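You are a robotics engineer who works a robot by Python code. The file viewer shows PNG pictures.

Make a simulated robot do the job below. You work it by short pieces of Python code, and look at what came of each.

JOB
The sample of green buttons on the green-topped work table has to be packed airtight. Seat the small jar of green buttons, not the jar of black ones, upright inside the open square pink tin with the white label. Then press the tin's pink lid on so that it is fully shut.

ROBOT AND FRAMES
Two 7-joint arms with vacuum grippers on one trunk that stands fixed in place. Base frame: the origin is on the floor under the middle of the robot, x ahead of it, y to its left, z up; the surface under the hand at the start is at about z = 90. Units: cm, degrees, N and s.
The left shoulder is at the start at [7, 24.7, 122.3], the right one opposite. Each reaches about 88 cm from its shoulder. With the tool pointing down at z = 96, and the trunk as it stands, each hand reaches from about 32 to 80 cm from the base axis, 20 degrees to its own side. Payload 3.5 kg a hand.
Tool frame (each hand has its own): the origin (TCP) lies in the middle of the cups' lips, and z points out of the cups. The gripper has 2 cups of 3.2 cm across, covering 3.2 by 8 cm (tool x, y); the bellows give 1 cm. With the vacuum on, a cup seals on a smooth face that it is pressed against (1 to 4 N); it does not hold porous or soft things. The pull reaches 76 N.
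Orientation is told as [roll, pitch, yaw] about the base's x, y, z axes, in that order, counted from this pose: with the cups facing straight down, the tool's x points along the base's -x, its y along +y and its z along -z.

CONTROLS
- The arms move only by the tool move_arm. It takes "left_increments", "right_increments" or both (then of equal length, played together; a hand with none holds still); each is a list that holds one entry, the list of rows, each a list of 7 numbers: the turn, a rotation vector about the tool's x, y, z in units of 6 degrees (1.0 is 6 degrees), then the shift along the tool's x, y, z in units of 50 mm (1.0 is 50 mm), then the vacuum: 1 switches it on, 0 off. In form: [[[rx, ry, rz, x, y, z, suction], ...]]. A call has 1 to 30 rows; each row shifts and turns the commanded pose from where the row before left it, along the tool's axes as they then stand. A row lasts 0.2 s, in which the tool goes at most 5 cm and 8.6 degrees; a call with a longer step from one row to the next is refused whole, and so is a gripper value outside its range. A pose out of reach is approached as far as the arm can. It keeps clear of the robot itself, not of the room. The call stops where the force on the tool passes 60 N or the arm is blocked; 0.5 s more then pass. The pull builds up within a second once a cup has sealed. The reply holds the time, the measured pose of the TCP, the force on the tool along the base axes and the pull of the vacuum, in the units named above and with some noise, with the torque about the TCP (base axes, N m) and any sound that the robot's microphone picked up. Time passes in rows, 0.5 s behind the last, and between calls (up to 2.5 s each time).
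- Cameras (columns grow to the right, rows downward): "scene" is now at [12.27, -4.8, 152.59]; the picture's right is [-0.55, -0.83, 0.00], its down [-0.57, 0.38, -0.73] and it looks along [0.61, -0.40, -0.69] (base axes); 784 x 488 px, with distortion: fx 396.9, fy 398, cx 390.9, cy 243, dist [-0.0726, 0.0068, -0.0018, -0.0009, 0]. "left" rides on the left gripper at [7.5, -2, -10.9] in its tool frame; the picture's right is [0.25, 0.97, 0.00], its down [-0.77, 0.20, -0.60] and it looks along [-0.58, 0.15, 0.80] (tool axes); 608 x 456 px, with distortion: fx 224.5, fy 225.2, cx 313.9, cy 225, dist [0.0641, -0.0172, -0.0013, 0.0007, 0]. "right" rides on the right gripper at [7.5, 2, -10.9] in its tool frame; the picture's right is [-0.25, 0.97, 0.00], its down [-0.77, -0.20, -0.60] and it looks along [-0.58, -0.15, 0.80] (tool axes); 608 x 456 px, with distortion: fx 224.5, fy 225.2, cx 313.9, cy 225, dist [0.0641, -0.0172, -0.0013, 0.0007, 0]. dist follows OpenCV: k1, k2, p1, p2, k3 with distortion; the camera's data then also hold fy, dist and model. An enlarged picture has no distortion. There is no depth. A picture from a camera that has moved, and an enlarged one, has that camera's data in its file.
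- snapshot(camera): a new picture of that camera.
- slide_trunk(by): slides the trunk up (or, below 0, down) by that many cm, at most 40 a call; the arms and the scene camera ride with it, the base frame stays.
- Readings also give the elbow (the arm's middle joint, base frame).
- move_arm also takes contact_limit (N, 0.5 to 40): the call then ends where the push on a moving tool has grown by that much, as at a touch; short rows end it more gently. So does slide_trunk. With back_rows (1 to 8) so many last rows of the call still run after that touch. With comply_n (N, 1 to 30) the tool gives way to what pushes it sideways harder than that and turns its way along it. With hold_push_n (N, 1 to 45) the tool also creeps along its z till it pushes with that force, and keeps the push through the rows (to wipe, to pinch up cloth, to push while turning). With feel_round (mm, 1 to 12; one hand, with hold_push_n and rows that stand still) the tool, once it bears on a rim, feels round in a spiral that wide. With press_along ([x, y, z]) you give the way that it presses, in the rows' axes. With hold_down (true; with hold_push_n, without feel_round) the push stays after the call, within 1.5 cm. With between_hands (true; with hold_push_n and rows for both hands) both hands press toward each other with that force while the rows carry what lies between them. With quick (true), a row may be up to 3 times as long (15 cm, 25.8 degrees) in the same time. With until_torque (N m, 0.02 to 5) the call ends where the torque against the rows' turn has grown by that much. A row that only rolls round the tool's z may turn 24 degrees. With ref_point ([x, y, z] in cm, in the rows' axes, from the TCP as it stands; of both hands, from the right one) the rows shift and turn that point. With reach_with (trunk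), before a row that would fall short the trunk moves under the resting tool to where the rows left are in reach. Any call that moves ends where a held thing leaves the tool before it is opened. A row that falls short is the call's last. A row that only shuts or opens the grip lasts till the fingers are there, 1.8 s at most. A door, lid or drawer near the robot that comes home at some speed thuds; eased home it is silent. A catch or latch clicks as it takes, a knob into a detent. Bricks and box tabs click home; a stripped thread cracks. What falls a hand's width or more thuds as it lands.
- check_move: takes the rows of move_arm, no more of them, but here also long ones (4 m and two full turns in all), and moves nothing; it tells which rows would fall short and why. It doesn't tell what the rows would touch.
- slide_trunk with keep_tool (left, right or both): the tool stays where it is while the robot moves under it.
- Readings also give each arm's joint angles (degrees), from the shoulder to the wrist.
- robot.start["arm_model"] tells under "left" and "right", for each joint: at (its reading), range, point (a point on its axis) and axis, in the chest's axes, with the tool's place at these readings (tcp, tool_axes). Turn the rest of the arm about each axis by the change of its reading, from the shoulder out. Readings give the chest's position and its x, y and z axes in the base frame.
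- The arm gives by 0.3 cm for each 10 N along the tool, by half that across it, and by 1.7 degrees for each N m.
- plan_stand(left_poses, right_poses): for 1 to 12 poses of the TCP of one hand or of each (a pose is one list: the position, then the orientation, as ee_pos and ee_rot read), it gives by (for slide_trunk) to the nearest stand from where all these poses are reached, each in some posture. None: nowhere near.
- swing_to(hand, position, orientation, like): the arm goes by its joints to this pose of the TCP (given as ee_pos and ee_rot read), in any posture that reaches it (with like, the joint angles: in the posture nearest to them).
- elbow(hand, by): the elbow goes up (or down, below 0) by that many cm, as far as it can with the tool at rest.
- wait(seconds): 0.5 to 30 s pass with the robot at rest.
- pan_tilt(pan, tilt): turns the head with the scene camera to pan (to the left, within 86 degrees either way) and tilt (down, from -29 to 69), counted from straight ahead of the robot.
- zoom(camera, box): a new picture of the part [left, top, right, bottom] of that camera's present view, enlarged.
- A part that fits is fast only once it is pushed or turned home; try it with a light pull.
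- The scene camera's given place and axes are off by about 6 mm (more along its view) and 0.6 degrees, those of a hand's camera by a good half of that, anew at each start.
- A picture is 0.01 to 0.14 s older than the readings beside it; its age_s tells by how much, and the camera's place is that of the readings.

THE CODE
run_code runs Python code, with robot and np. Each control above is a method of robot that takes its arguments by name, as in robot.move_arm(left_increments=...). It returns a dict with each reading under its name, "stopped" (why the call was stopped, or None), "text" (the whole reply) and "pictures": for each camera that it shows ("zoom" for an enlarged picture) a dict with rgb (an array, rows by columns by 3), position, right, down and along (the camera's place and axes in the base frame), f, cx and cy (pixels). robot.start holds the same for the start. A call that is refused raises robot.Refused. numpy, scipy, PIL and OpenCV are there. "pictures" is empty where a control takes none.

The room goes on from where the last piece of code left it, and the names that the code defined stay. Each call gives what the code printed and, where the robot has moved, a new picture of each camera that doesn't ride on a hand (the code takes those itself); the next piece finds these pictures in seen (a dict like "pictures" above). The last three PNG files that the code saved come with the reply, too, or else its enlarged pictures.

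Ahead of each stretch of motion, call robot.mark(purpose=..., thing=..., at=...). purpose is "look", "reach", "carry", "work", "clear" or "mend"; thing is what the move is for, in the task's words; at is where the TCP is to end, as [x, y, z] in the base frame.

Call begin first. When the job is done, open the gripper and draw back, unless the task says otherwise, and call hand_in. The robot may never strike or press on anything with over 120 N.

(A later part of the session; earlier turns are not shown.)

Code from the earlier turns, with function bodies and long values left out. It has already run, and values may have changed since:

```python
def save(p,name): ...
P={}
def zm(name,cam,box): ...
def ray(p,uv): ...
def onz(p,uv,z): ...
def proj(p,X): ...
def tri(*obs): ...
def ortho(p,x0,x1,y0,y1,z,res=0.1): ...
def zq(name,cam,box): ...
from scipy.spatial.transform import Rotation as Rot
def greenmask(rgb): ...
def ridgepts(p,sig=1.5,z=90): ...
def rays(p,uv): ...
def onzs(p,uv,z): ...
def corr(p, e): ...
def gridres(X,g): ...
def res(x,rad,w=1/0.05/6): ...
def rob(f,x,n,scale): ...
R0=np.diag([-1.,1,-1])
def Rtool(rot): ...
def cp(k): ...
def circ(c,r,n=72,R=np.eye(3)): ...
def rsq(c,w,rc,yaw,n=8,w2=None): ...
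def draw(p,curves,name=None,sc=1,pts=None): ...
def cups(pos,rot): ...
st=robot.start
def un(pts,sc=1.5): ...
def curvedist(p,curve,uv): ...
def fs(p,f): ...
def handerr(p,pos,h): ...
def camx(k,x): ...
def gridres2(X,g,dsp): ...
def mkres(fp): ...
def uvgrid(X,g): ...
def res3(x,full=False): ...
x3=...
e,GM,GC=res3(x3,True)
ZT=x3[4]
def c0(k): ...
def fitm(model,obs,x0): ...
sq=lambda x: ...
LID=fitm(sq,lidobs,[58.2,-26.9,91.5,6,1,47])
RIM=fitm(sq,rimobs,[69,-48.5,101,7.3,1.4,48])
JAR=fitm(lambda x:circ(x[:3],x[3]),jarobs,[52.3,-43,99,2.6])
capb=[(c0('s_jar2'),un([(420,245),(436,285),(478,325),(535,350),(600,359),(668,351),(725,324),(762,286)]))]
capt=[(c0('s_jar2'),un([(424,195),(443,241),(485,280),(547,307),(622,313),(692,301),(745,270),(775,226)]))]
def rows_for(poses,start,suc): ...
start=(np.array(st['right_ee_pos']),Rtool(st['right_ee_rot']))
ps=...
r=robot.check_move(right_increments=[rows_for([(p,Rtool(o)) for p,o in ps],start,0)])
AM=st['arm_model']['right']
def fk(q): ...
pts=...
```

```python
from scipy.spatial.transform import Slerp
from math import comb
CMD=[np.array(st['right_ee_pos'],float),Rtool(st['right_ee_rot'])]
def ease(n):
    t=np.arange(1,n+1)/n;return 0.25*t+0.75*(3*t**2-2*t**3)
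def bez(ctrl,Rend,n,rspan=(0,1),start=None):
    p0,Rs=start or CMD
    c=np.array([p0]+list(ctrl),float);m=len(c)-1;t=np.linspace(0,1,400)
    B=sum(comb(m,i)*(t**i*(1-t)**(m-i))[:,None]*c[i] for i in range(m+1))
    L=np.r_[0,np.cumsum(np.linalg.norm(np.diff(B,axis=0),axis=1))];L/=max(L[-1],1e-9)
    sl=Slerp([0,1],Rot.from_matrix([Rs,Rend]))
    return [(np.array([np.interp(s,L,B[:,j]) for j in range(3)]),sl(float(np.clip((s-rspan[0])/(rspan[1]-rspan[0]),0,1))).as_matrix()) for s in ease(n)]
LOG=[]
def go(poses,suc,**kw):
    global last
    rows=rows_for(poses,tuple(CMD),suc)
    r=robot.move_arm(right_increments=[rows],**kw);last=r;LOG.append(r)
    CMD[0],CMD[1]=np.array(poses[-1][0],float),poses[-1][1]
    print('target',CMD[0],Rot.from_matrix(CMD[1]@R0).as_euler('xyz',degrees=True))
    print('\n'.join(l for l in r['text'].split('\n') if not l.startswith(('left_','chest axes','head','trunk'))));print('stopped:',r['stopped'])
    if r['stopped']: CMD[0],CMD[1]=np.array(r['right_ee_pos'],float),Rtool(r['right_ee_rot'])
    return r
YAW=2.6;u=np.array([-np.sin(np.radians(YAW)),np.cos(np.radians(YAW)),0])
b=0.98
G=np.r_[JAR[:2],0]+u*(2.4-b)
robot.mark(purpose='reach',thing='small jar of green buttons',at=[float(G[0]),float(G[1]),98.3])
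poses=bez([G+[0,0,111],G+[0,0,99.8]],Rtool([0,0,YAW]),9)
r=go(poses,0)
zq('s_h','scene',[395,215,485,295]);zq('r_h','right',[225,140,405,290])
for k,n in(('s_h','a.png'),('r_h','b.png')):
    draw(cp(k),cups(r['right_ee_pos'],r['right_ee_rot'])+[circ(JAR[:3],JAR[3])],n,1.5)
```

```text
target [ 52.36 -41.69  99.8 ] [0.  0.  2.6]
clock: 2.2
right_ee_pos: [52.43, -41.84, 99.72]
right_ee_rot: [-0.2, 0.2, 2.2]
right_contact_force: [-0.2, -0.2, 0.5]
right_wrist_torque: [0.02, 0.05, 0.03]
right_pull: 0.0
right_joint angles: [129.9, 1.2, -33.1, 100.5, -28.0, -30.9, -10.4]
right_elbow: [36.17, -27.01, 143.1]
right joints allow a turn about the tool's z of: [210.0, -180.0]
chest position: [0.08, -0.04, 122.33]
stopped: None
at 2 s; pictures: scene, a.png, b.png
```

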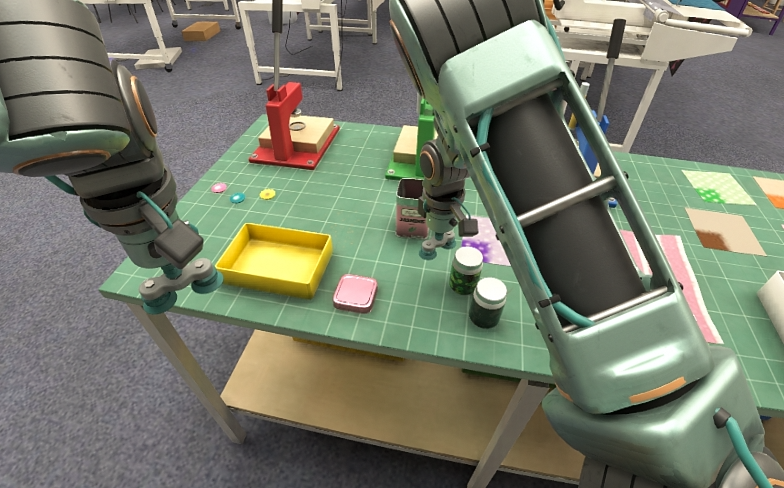

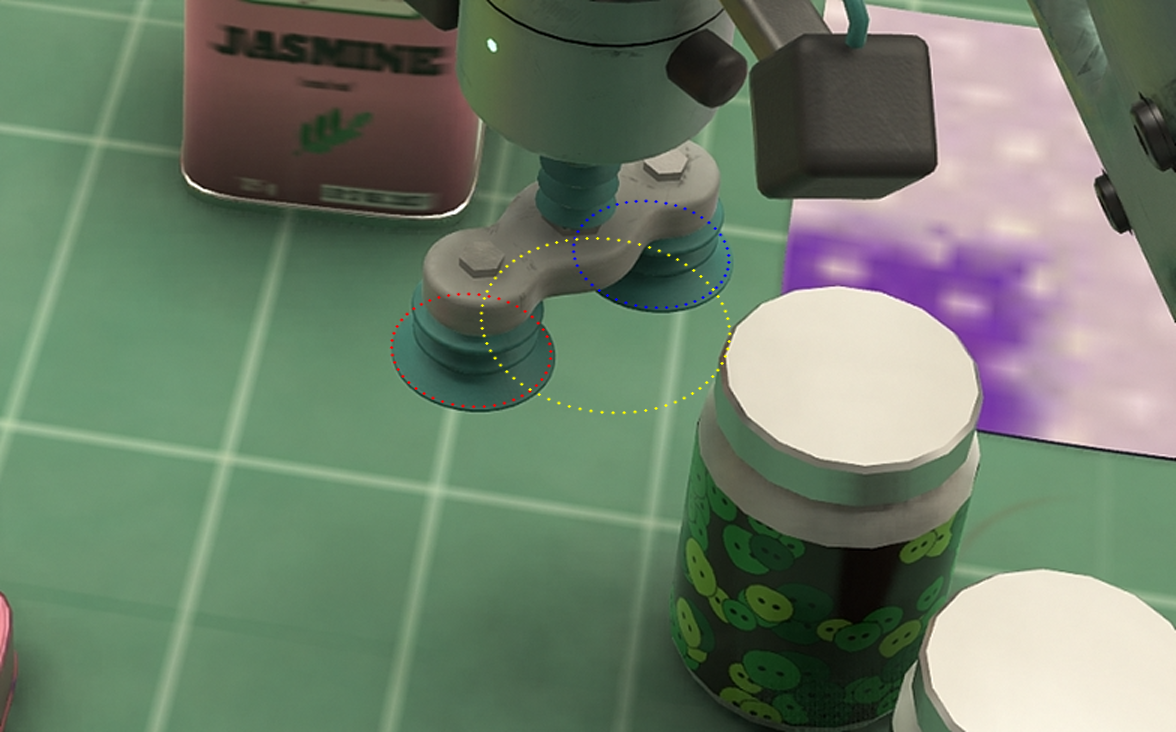

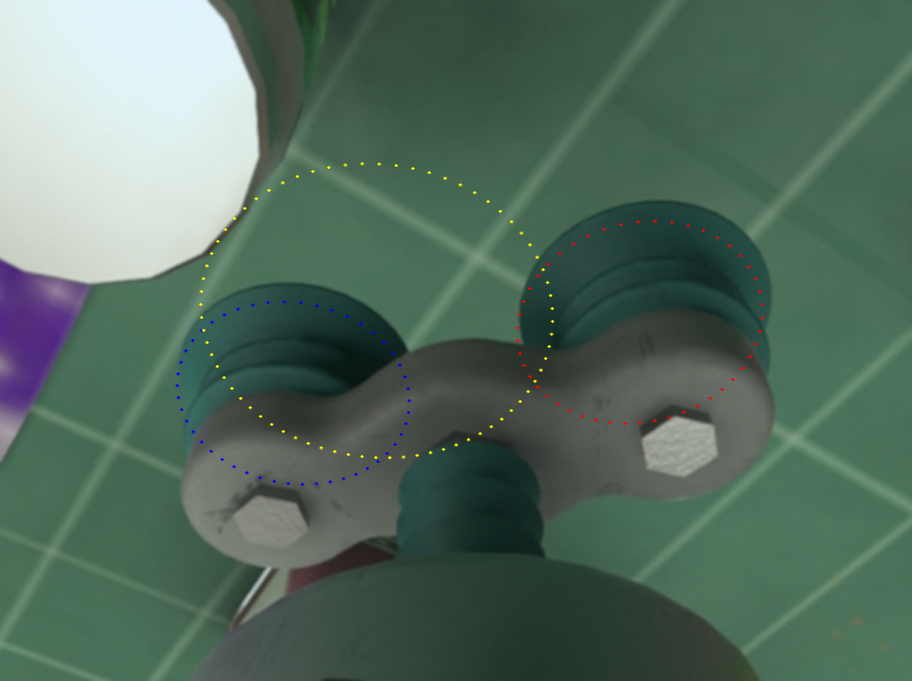

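```python
print(last['text'])
r=robot.snapshot(camera='right');print(r['text']);P['r1']=r['pictures']['right'];print({k:v for k,v in P['r1'].items() if k!='rgb'})
print({k:v for k,v in P['r_h'].items() if k!='rgb'})
print({k:v for k,v in P['s_h'].items() if k!='rgb'})
zq('s_j3','scene',[428,240,512,302]);draw(P['s_j3'],[],'a.png',1.5)
zq('r_j3','right',[150,40,340,215]);draw(P['r_j3'],[],'b.png',1.5)
zq('s_all','scene',[320,160,530,340]);draw(cp('s_all'),[sq(RIM),sq(LID),circ([40.11,-44.13,98.4],2.57)],'c.png',1.5);
```

```text
clock: 2.2
left_ee_pos: [45.82, -1.83, 120.42]
left_ee_rot: [0.0, 0.0, 0.0]
left_contact_force: [-0.7, 0.2, 0.6]
left_wrist_torque: [-0.02, -0.02, 0.01]
left_pull: 0.1
left_joint angles: [146.0, -1.2, 58.9, 94.4, 52.0, -53.4, 8.4]
left_elbow: [28.18, 21.58, 151.04]
right_ee_pos: [52.43, -41.84, 99.72]
right_ee_rot: [-0.2, 0.2, 2.2]
right_contact_force: [-0.2, -0.2, 0.5]
right_wrist_torque: [0.02, 0.05, 0.03]
right_pull: 0.0
right_joint angles: [129.9, 1.2, -33.1, 100.5, -28.0, -30.9, -10.4]
right_elbow: [36.17, -27.01, 143.1]
right joints allow a turn about the tool's z of: [210.0, -180.0]
trunk travel left (down, up): [-71.9, 12.1]
chest position: [0.08, -0.04, 122.33]
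chest axes: [[1.0, 0.0, -0.0003], [0.0, 1.0, 0.0003], [0.0003, -0.0003, 1.0]]
head pan, tilt: [-33.4, 43.4]
taken
{'position': array([ 44.84, -40.09, 110.53]), 'right': array([ 0.21,  0.98, -0.  ]), 'down': array([ 0.78, -0.17,  0.6 ]), 'along': array([ 0.59, -0.13, -0.8 ]), 'f': 224.5, 'cx': 313.9, 'cy': 225.0, 'fy': 225.2, 'dist': array([ 0.06, -0.02, -0.  ,  0.  ,  0.  ]), 'model': 'radial', 'age_s': 0.045}
{'position': array([ 44.84, -40.09, 110.53]), 'right': array([ 0.21,  0.98, -0.  ]), 'down': array([ 0.78, -0.17,  0.6 ]), 'along': array([ 0.59, -0.13, -0.8 ]), 'f': 687.4, 'cx': 300.9, 'cy': 256.8, 'age_s': 0.045}
{'position': array([ 12.29,  -4.82, 152.59]), 'right': array([-0.55, -0.83, -0.  ]), 'down': array([-0.57,  0.38, -0.73]), 'along': array([ 0.61, -0.4 , -0.69]), 'f': 2414.1, 'cx': 91.2, 'cy': 170.3, 'age_s': 0.047}
at 2 s; pictures: a.png, b.png, c.png
```

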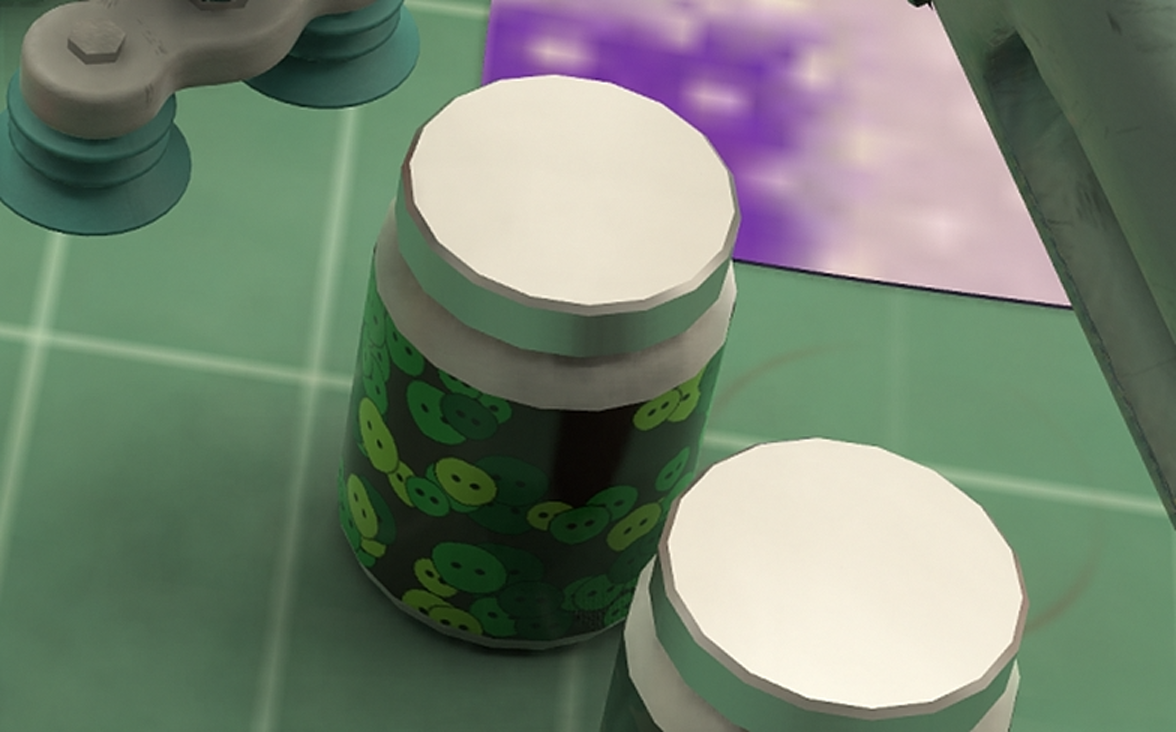

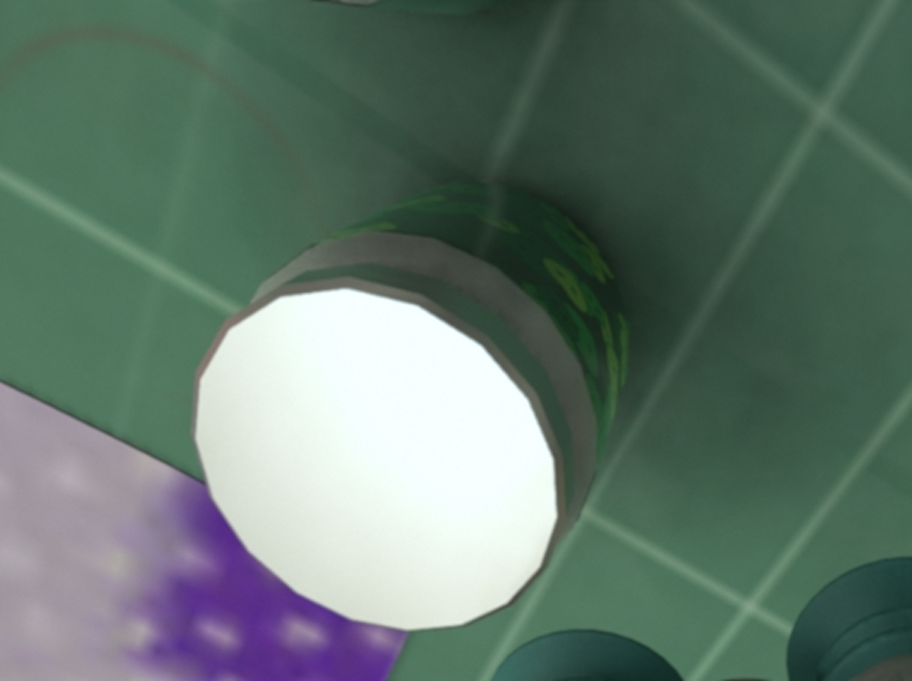

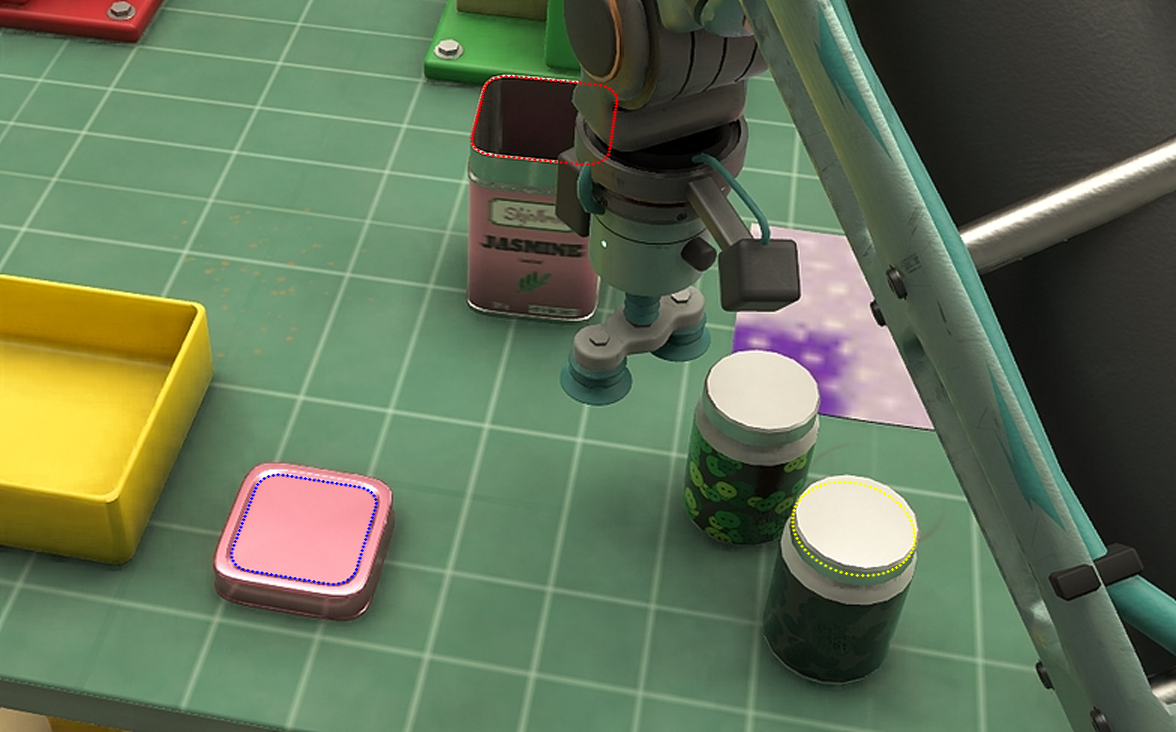

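```python
print('left cam now',robot.snapshot(camera='left')['pictures']['left']['position'])
# camera in the tool frame, from the calibration
he=x3[32:38];Rt=Rot.from_rotvec(np.radians(he[3:])).as_matrix()@Rtool(st['right_ee_rot']);pt=np.array(st['right_ee_pos'])+he[:3]
pc=c0('r_cup');CT=(Rt.T@(pc['position']-pt),Rt.T@np.stack([pc['right'],pc['down'],pc['along']],1));print(CT)
def hcam(k,pos,R):
    q=dict(P[k]);q['position']=np.array(pos)+R@CT[0];q['right'],q['down'],q['along']=(R@CT[1]).T;return q
def locate(keys,pos,R,sig=2.5,extra=None):
    pts={k:ridgepts(P[k],sig) for k in keys};y=np.zeros(6);L=np.arange(80)
    def pose(y): return np.array(pos)+y[:3],Rot.from_rotvec(np.radians(y[3:])).as_matrix()@R
    for tol in (0.5,0.15,0.06):
        A={}
        for k in keys:
            X=onzs(hcam(k,*pose(y)),pts[k],ZT);w=uvgrid(X,x3)
            D=np.abs(w[:,L//40]-np.where(GC>15,GM,1e3));j=D.argmin(1)
            ok=(D.min(1)<tol)&(np.sort(D,1)[:,1]>0.6)&(np.linalg.norm(X[:,:2]-np.array(pos)[:2],axis=1)<40);A[k]=(pts[k][ok],j[ok])
        def f(y):
            return np.concatenate([(uvgrid(onzs(hcam(k,*pose(y)),A[k][0],ZT),x3)[np.arange(len(A[k][1])),A[k][1]//40]-GM[A[k][1]])/0.1 for k in keys]+[y/[.2,.2,.2,.3,.3,.3]])
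        r=rob(f,y,6,tol*3);y=r.x
    print('locate: n',[len(A[k][1]) for k in keys],'med',np.median(np.abs(f(y)[:-6])).round(3)/10,'delta',y)
    return pose(y)
def here(): return np.array(last['right_ee_pos'],float),Rtool(last['right_ee_rot'])
def loc():
    zq('rg1','right',[40,0,310,240]);zq('rg2','right',[310,0,590,240]);zq('rg3','right',[380,150,608,340]);zq('rg4','right',[20,150,260,340])
    return locate(['rg1','rg2','rg3','rg4'],*here())
hp=loc();print(hp[0],Rot.from_matrix(hp[1]@R0).as_euler('xyz',degrees=True))
js=un([(409,165),(422,127),(455,96),(502,79),(555,75),(610,81),(665,103),(708,137),(732,178),(733,222),(706,263),(657,292),(592,305),(525,296),(466,262),(425,218)])
jr=un([(345,289),(418,306),(482,344),(528,399),(553,458),(557,517),(542,570),(511,605),(465,626),(412,630),(355,620),(297,594),(247,552),(211,497),(195,437),(201,380),(230,329),(281,298)])
J2=fitm(lambda x:circ(x[:3],x[3]),[(cp('s_j3'),js),(hcam('r_j3',*hp),jr)],[47.5,-45,98.4,2.6]);print(J2)
print('scene only',fitm(lambda x:circ([x[0],x[1],JAR[2]],x[2]),[(cp('s_j3'),js)],[47.5,-45,2.6]))
print('hand only, by readings',fitm(lambda x:circ([x[0],x[1],JAR[2]],x[2]),[(hcam('r_j3',*here()),jr)],[47.5,-45,2.6]))
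print('fk',fk(last['right_joint angles'])[0])
```

```text
left cam now [ 38.35  -3.71 131.31]
(array([  7.82,   1.83, -11.37]), array([[-0.25, -0.77, -0.59],
       [ 0.97, -0.19, -0.15],
       [ 0.  , -0.6 ,  0.8 ]]))
locate: n [1358, 2432, 1470, 2133] med 0.0073999999999999995 delta [-0.06 -0.01  0.01  0.08 -0.    0.07]
[ 52.37 -41.85  99.73] [-0.12  0.19  2.27]
  rms 1.23 max 2.73
[ 48.56 -46.45  98.37   2.59]
  rms 1.1 max 2.54
scene only [ 48.53 -46.47   2.58]
  rms 0.74 max 1.5
hand only, by readings [ 48.63 -46.43   2.6 ]
fk [ 52.36 -41.84  99.79]
at 2 s; pictures: 064_zoom.png, 065_zoom.png, 066_zoom.png
```

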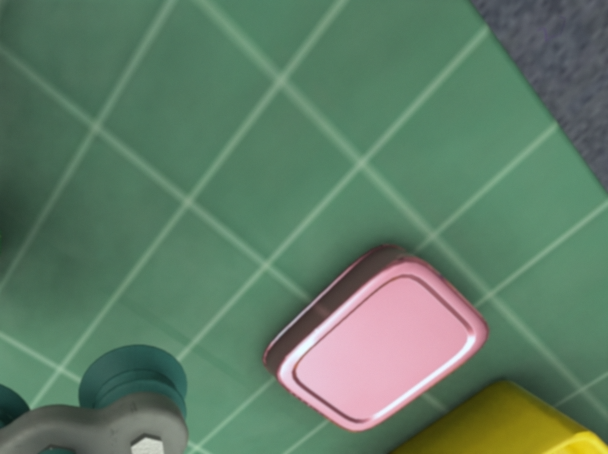

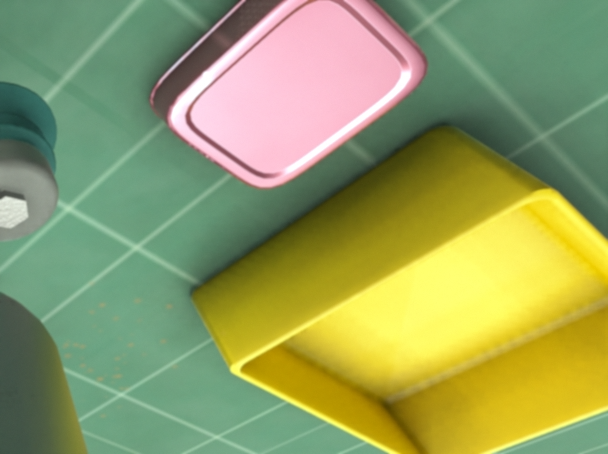

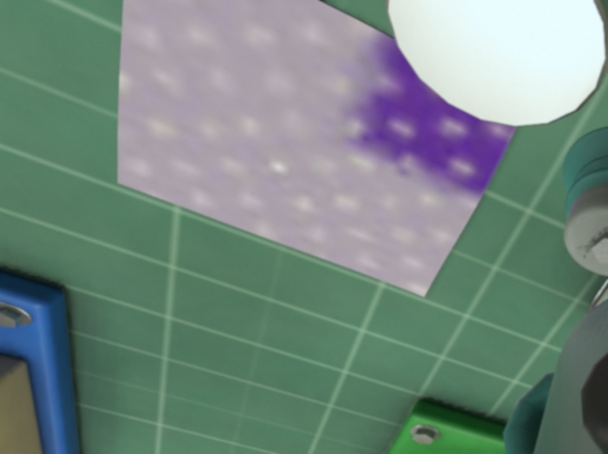

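```python
JAR=np.array([48.55,-46.455,98.37,2.59])
G=np.r_[JAR[:2],0]+u*(2.4-b)
robot.mark(purpose='reach',thing='small jar of green buttons',at=[float(G[0]),float(G[1]),98.3])
r=go(bez([G+[0,0.05,100.6],G+[0,0.05,99.2]],Rtool([0,0,YAW]),6),0)
def eul(R): return Rot.from_matrix(R@R0).as_euler('xyz',degrees=True)
hp=loc();print(hp[0],eul(hp[1]),'jar in tool',hp[1].T@(JAR[:3]-hp[0]))
zq('s_h','scene',[420,215,510,295]);zq('r_h','right',[225,140,405,290])
draw(cp('s_h'),cups(hp[0],eul(hp[1]))+[circ(JAR[:3],JAR[3])],'a.png',1.5)
draw(hcam('r_h',*hp),cups(hp[0],eul(hp[1]))+[circ(JAR[:3],JAR[3])],'b.png',1.5);
```

```text
target [ 48.49 -44.99  99.2 ] [0.  0.  2.6]
clock: 3.9
right_ee_pos: [48.48, -45.09, 99.31]
right_ee_rot: [-0.2, 0.0, 2.6]
right_contact_force: [0.4, -0.5, -0.1]
right_wrist_torque: [0.01, 0.0, -0.03]
right_pull: 0.0
right_joint angles: [130.8, 3.5, -37.5, 105.7, -28.6, -27.3, -17.5]
right_elbow: [35.43, -28.8, 143.64]
right joints allow a turn about the tool's z of: [210.0, -170.0]
chest position: [0.09, -0.01, 122.32]
stopped: None
locate: n [1008, 2253, 2033, 1905] med 0.0067 delta [-0.    0.05 -0.03  0.09  0.14  0.14]
[ 48.48 -45.04  99.28] [-0.1   0.14  2.74] jar in tool [-0.   -1.41  0.91]
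at 4 s; pictures: scene, a.png, b.png
```

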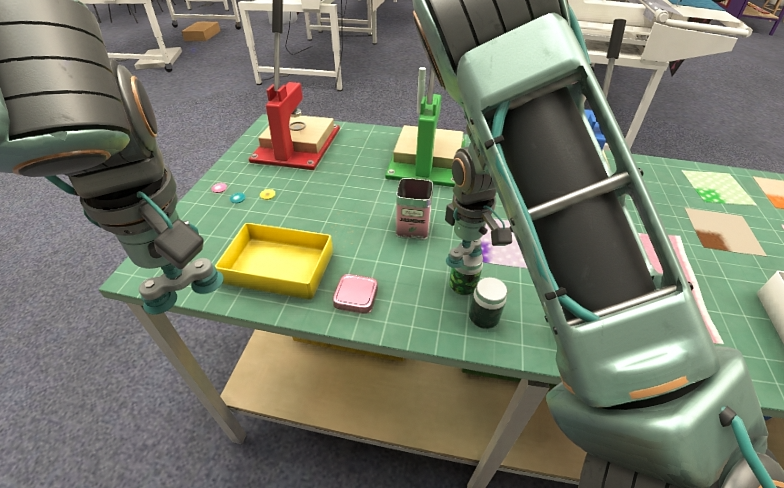

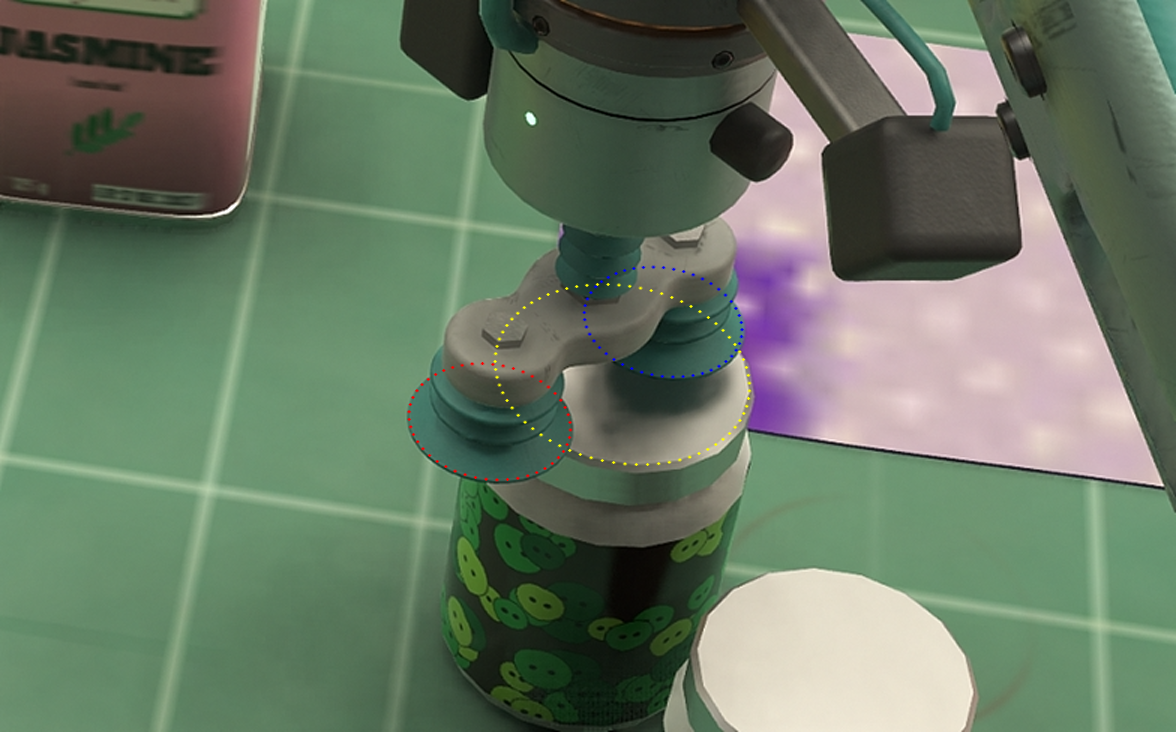

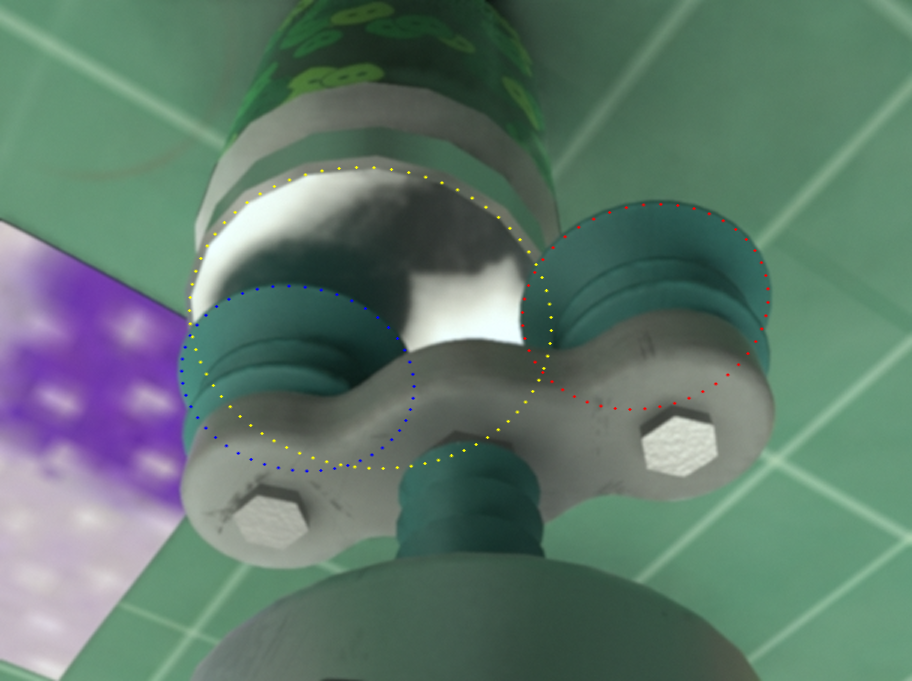

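```python
p0=CMD[0].copy();Rj=CMD[1]
poses=[(np.r_[p0[:2],z],Rj) for z in (98.75,98.4,98.15,97.95,97.85,97.85)]
r=go(poses,1,contact_limit=6)
zq('r_h','right',[225,140,405,290]);draw(hcam('r_h',*here()),cups(r['right_ee_pos'],r['right_ee_rot'])+[circ(JAR[:3],JAR[3])],'b.png',1.5);
```

```text
target [ 48.49 -44.99  97.85] [0.  0.  2.6]
clock: 5.3
right_ee_pos: [48.66, -45.12, 98.45]
right_ee_rot: [-1.7, -0.1, 2.6]
right_contact_force: [0.4, 0.3, 2.1]
right_wrist_torque: [-0.56, -0.06, -0.02]
right_pull: 37.9
right_joint angles: [129.7, 2.9, -37.2, 106.0, -27.6, -25.4, -17.3]
right_elbow: [35.98, -28.41, 143.17]
right joints allow a turn about the tool's z of: [210.0, -170.0]
chest position: [0.02, 0.02, 122.32]
stopped in row 5 (right hand): the force on the tool changed by as much as was asked; the commanded pose now lies on the row's line, as far along as the tool got
stopped: stopped in row 5 (right hand): the force on the tool changed by as much as was asked; the commanded pose now lies on the row's line, as far along as the tool got
at 5 s; pictures: scene, b.png
```

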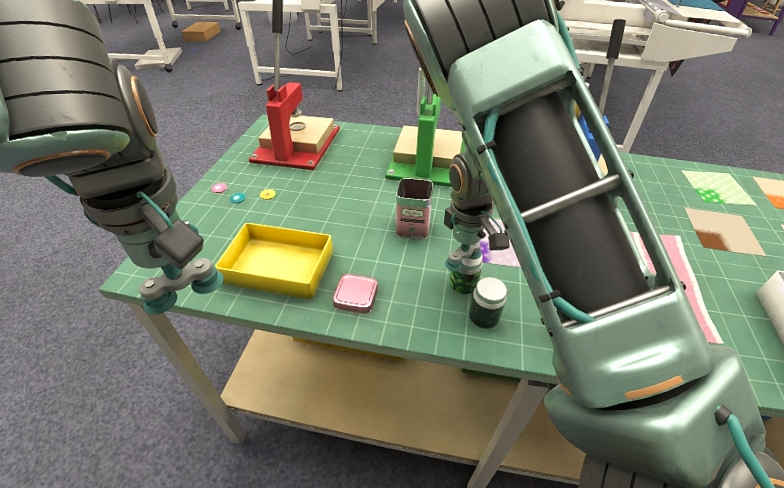

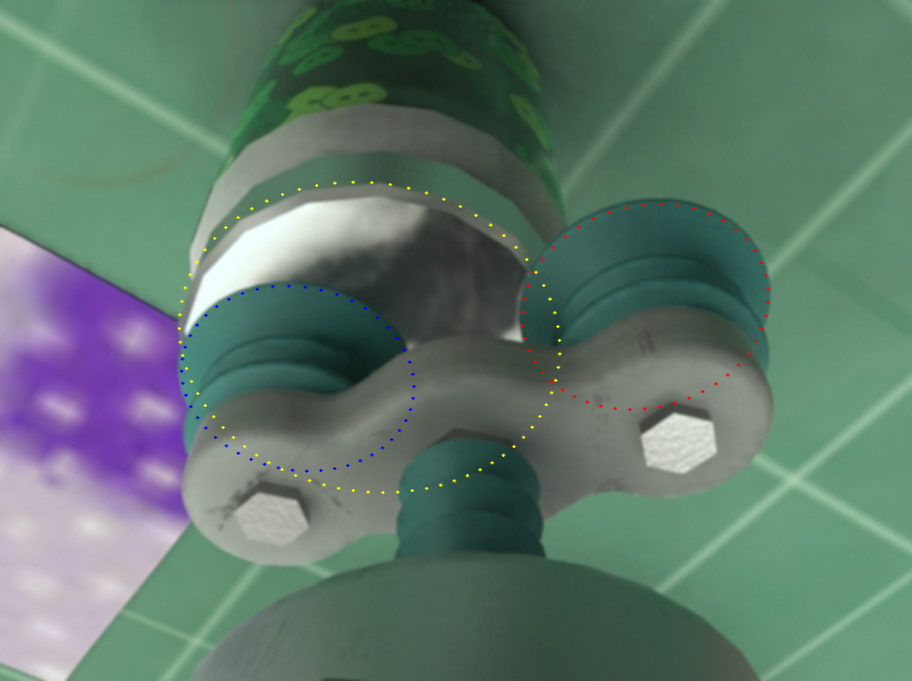

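```python
hp=loc();print(hp[0],eul(hp[1]),'jar in tool',hp[1].T@(JAR[:3]-hp[0]))
f_=fk(last['right_joint angles']);print('fk',f_[0],eul(f_[1]))
def jarm(top,R=np.eye(3)):
    top=np.array(top);return [circ(top,2.59,48,R),circ(top-1.08*R[:,2],2.69,48,R),circ(top-2.05*R[:,2],2.91,48,R),circ(top-8.05*R[:,2],2.91,48,R)]
zq('s_h','scene',[410,220,520,300]);zq('r_h','right',[215,110,405,290])
draw(cp('s_h'),cups(hp[0],eul(hp[1]))+jarm(JAR[:3]),'a.png',1.5)
draw(hcam('r_h',*hp),cups(hp[0],eul(hp[1]))+jarm(JAR[:3]),'b.png',1.5);
```

```text
locate: n [1005, 2159, 2001, 1930] med 0.006500000000000001 delta [-0.13  0.04  0.02  0.19  0.01  0.16]
[ 48.53 -45.08  98.47] [-1.51 -0.1   2.76] jar in tool [ 0.04 -1.37  0.14]
fk [ 48.58 -45.11  98.49] [-1.64 -0.17  2.72]
at 5 s; pictures: a.png, b.png
```

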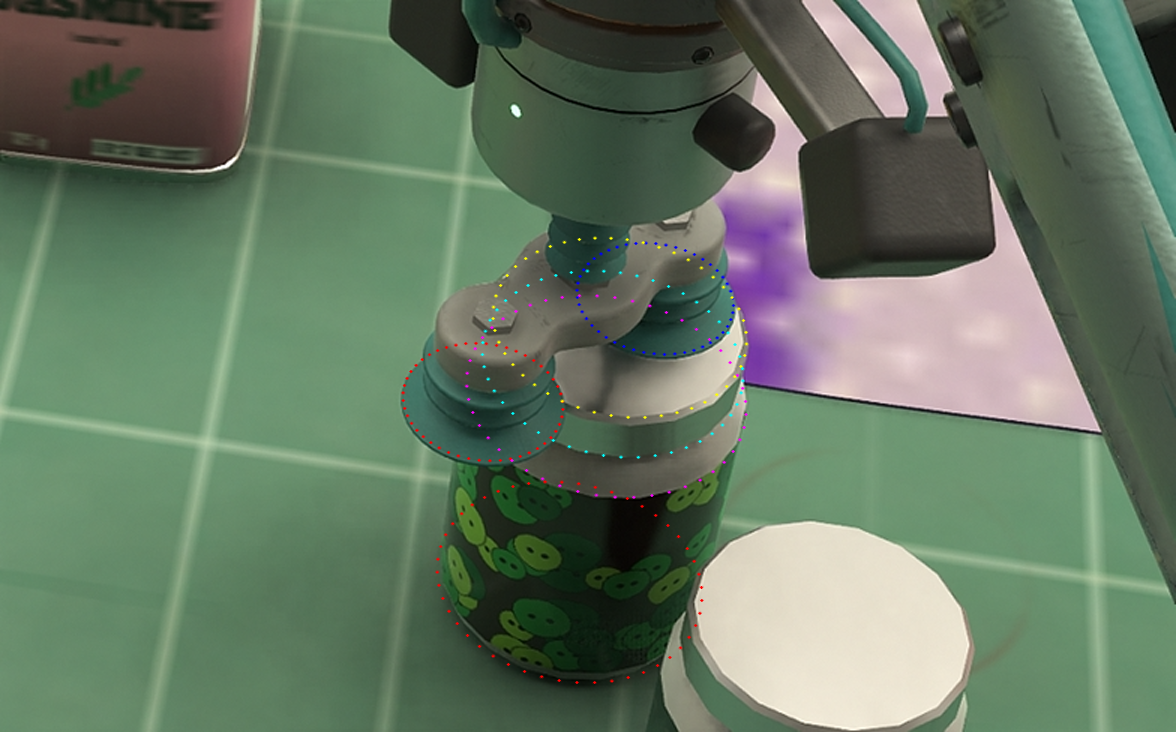

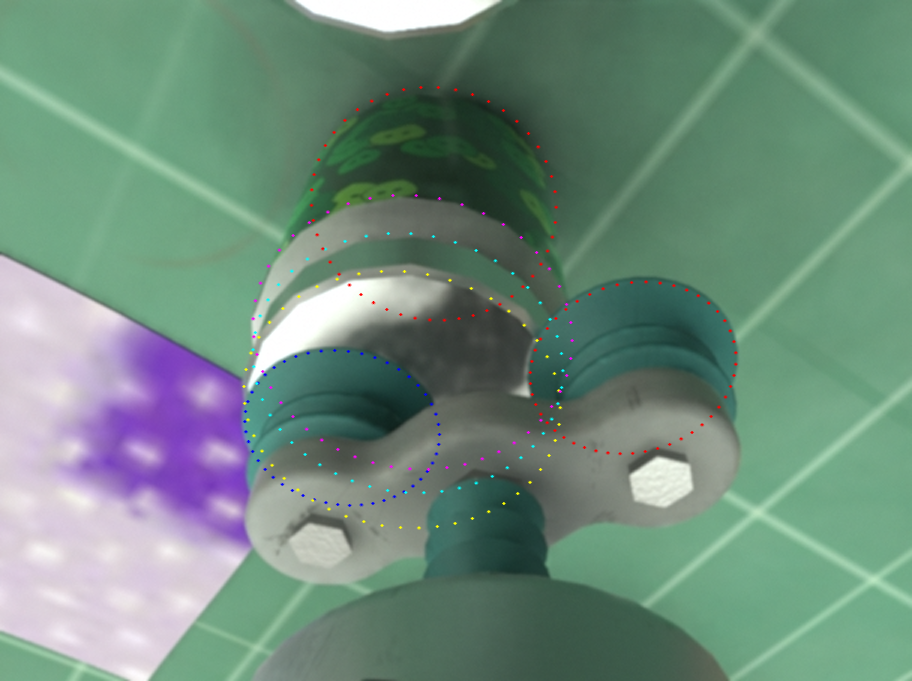

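```python
CMD[0]=np.r_[p0[:2],98.45];CMD[1]=Rj
TC=np.r_[RIM[:2],0]
def tcp_for(c,th,ztop,jy=-1.38,jz=0.12):
    R=Rtool([th,0,YAW]);return TC+u*c+[0,0,ztop]-R@[0,jy,jz]
H=tcp_for(-0.4,4,111.0)
poses=bez([np.r_[p0[:2],113],[52,-45.3,116],H+[-3,0,2.5],H],Rtool([5.4,0,YAW]),14,rspan=(0.1,1))
for p,R in poses: print(p,round(np.linalg.norm(p[:2]-TC[:2]),1),round(p[2]-8.8-101.2,1))
robot.mark(purpose='carry',thing='small jar of green buttons',at=[float(v) for v in tcp_for(-1.1,12,98.9)])
r=go(poses,1)
hp=loc();print(hp[0],eul(hp[1]))
def jar_in(hp,jt=[0.03,-1.38,0.12]): return jarm(hp[0]+hp[1]@jt,hp[1]@R0)
zq('s_h','scene',[360,125,480,245]);zq('r_h','right',[215,90,405,290]);zq('l_h','left',[0,125,130,255])
draw(cp('s_h'),[sq(RIM)]+jar_in(hp),'a.png',1.5)
draw(hcam('r_h',*hp),[sq(RIM)]+jar_in(hp),'b.png',1.5);
```

```text
[ 48.49 -44.99  99.35] 19.9 -10.7
[ 48.53 -44.99 100.86] 19.8 -9.1
[ 48.65 -45.   102.87] 19.7 -7.1
[ 48.95 -45.03 105.29] 19.4 -4.7
[ 49.62 -45.1  107.93] 18.8 -2.1
[ 50.97 -45.25 110.53] 17.4 0.5
[ 53.24 -45.51 112.51] 15.1 2.5
[ 56.09 -45.83 113.48] 12.2 3.5
[ 59.   -46.16 113.69] 9.3 3.7
[ 61.71 -46.46 113.44] 6.6 3.4
[ 64.08 -46.7  112.95] 4.3 2.9
[ 65.99 -46.87 112.34] 2.4 2.3
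[ 67.36 -46.97 111.71] 1.3 1.7
[ 68.11 -47.   111.22] 1.0 1.2
target [ 68.11 -47.   111.22] [5.4 0.  2.6]
clock: 8.7
right_ee_pos: [68.16, -46.98, 111.12]
right_ee_rot: [4.8, -0.1, 2.6]
right_contact_force: [-0.5, 0.0, -1.2]
right_wrist_torque: [-0.56, -0.06, 0.04]
right_pull: 37.6
right_joint angles: [118.8, 21.0, -13.2, 41.7, -26.0, -75.8, -2.0]
right_elbow: [37.5, -38.24, 135.49]
right joints allow a turn about the tool's z of: [240.0, -200.0]
chest position: [0.07, -0.01, 122.32]
stopped: None
locate: n [2981, 2055, 1525, 1745] med 0.008 delta [-0.04 -0.04  0.03  0.11  0.08  0.04]
[ 68.12 -47.02 111.15] [ 4.91 -0.03  2.64]
at 9 s; pictures: scene, a.png, b.png
```

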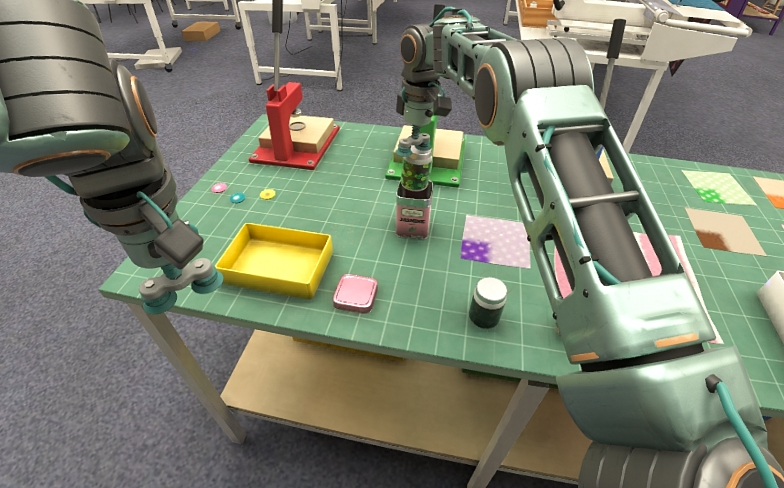

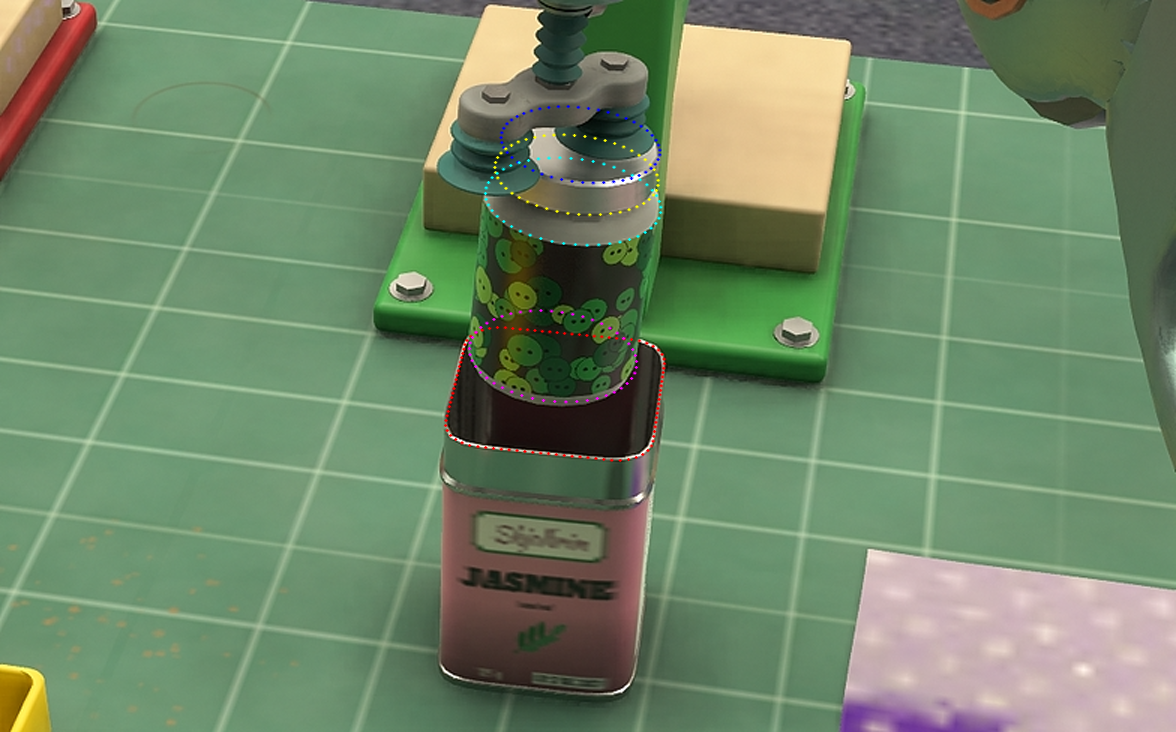

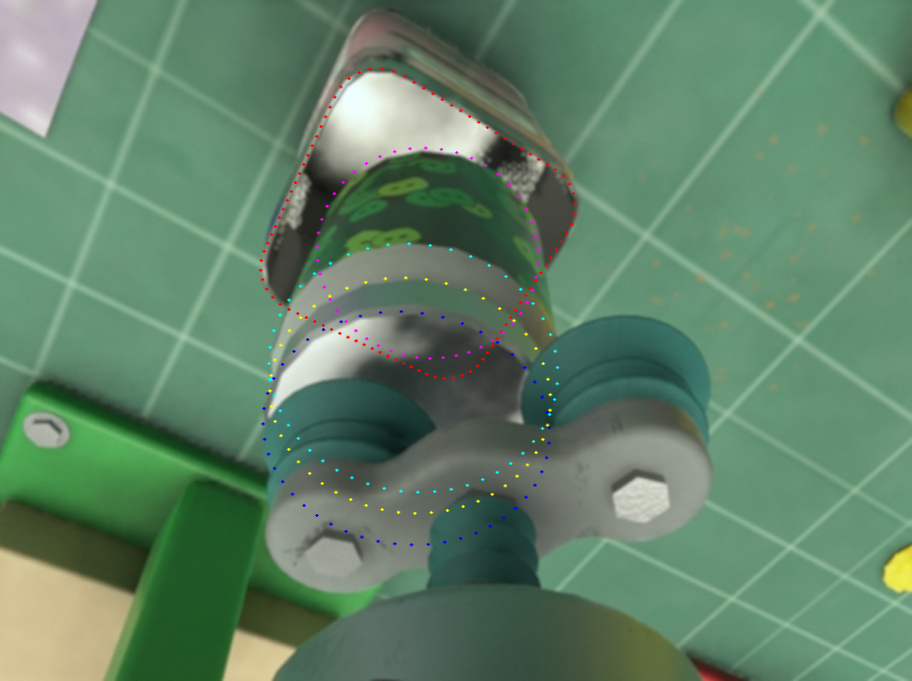

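```python
hpj=hp
zq('r_rim','right',[235,100,365,200]);draw(hcam('r_rim',*hp),[],'a.png',2)
draw(hcam('r_rim',*hp),[sq(RIM)]+jar_in(hp),'b.png',2)
zq('r_cap','right',[235,150,365,250]);draw(hcam('r_cap',*hp),jar_in(hp)[:3]+cups(hp[0],eul(hp[1])),'c.png',2);
```

```text
at 9 s; pictures: a.png, b.png, c.png
```

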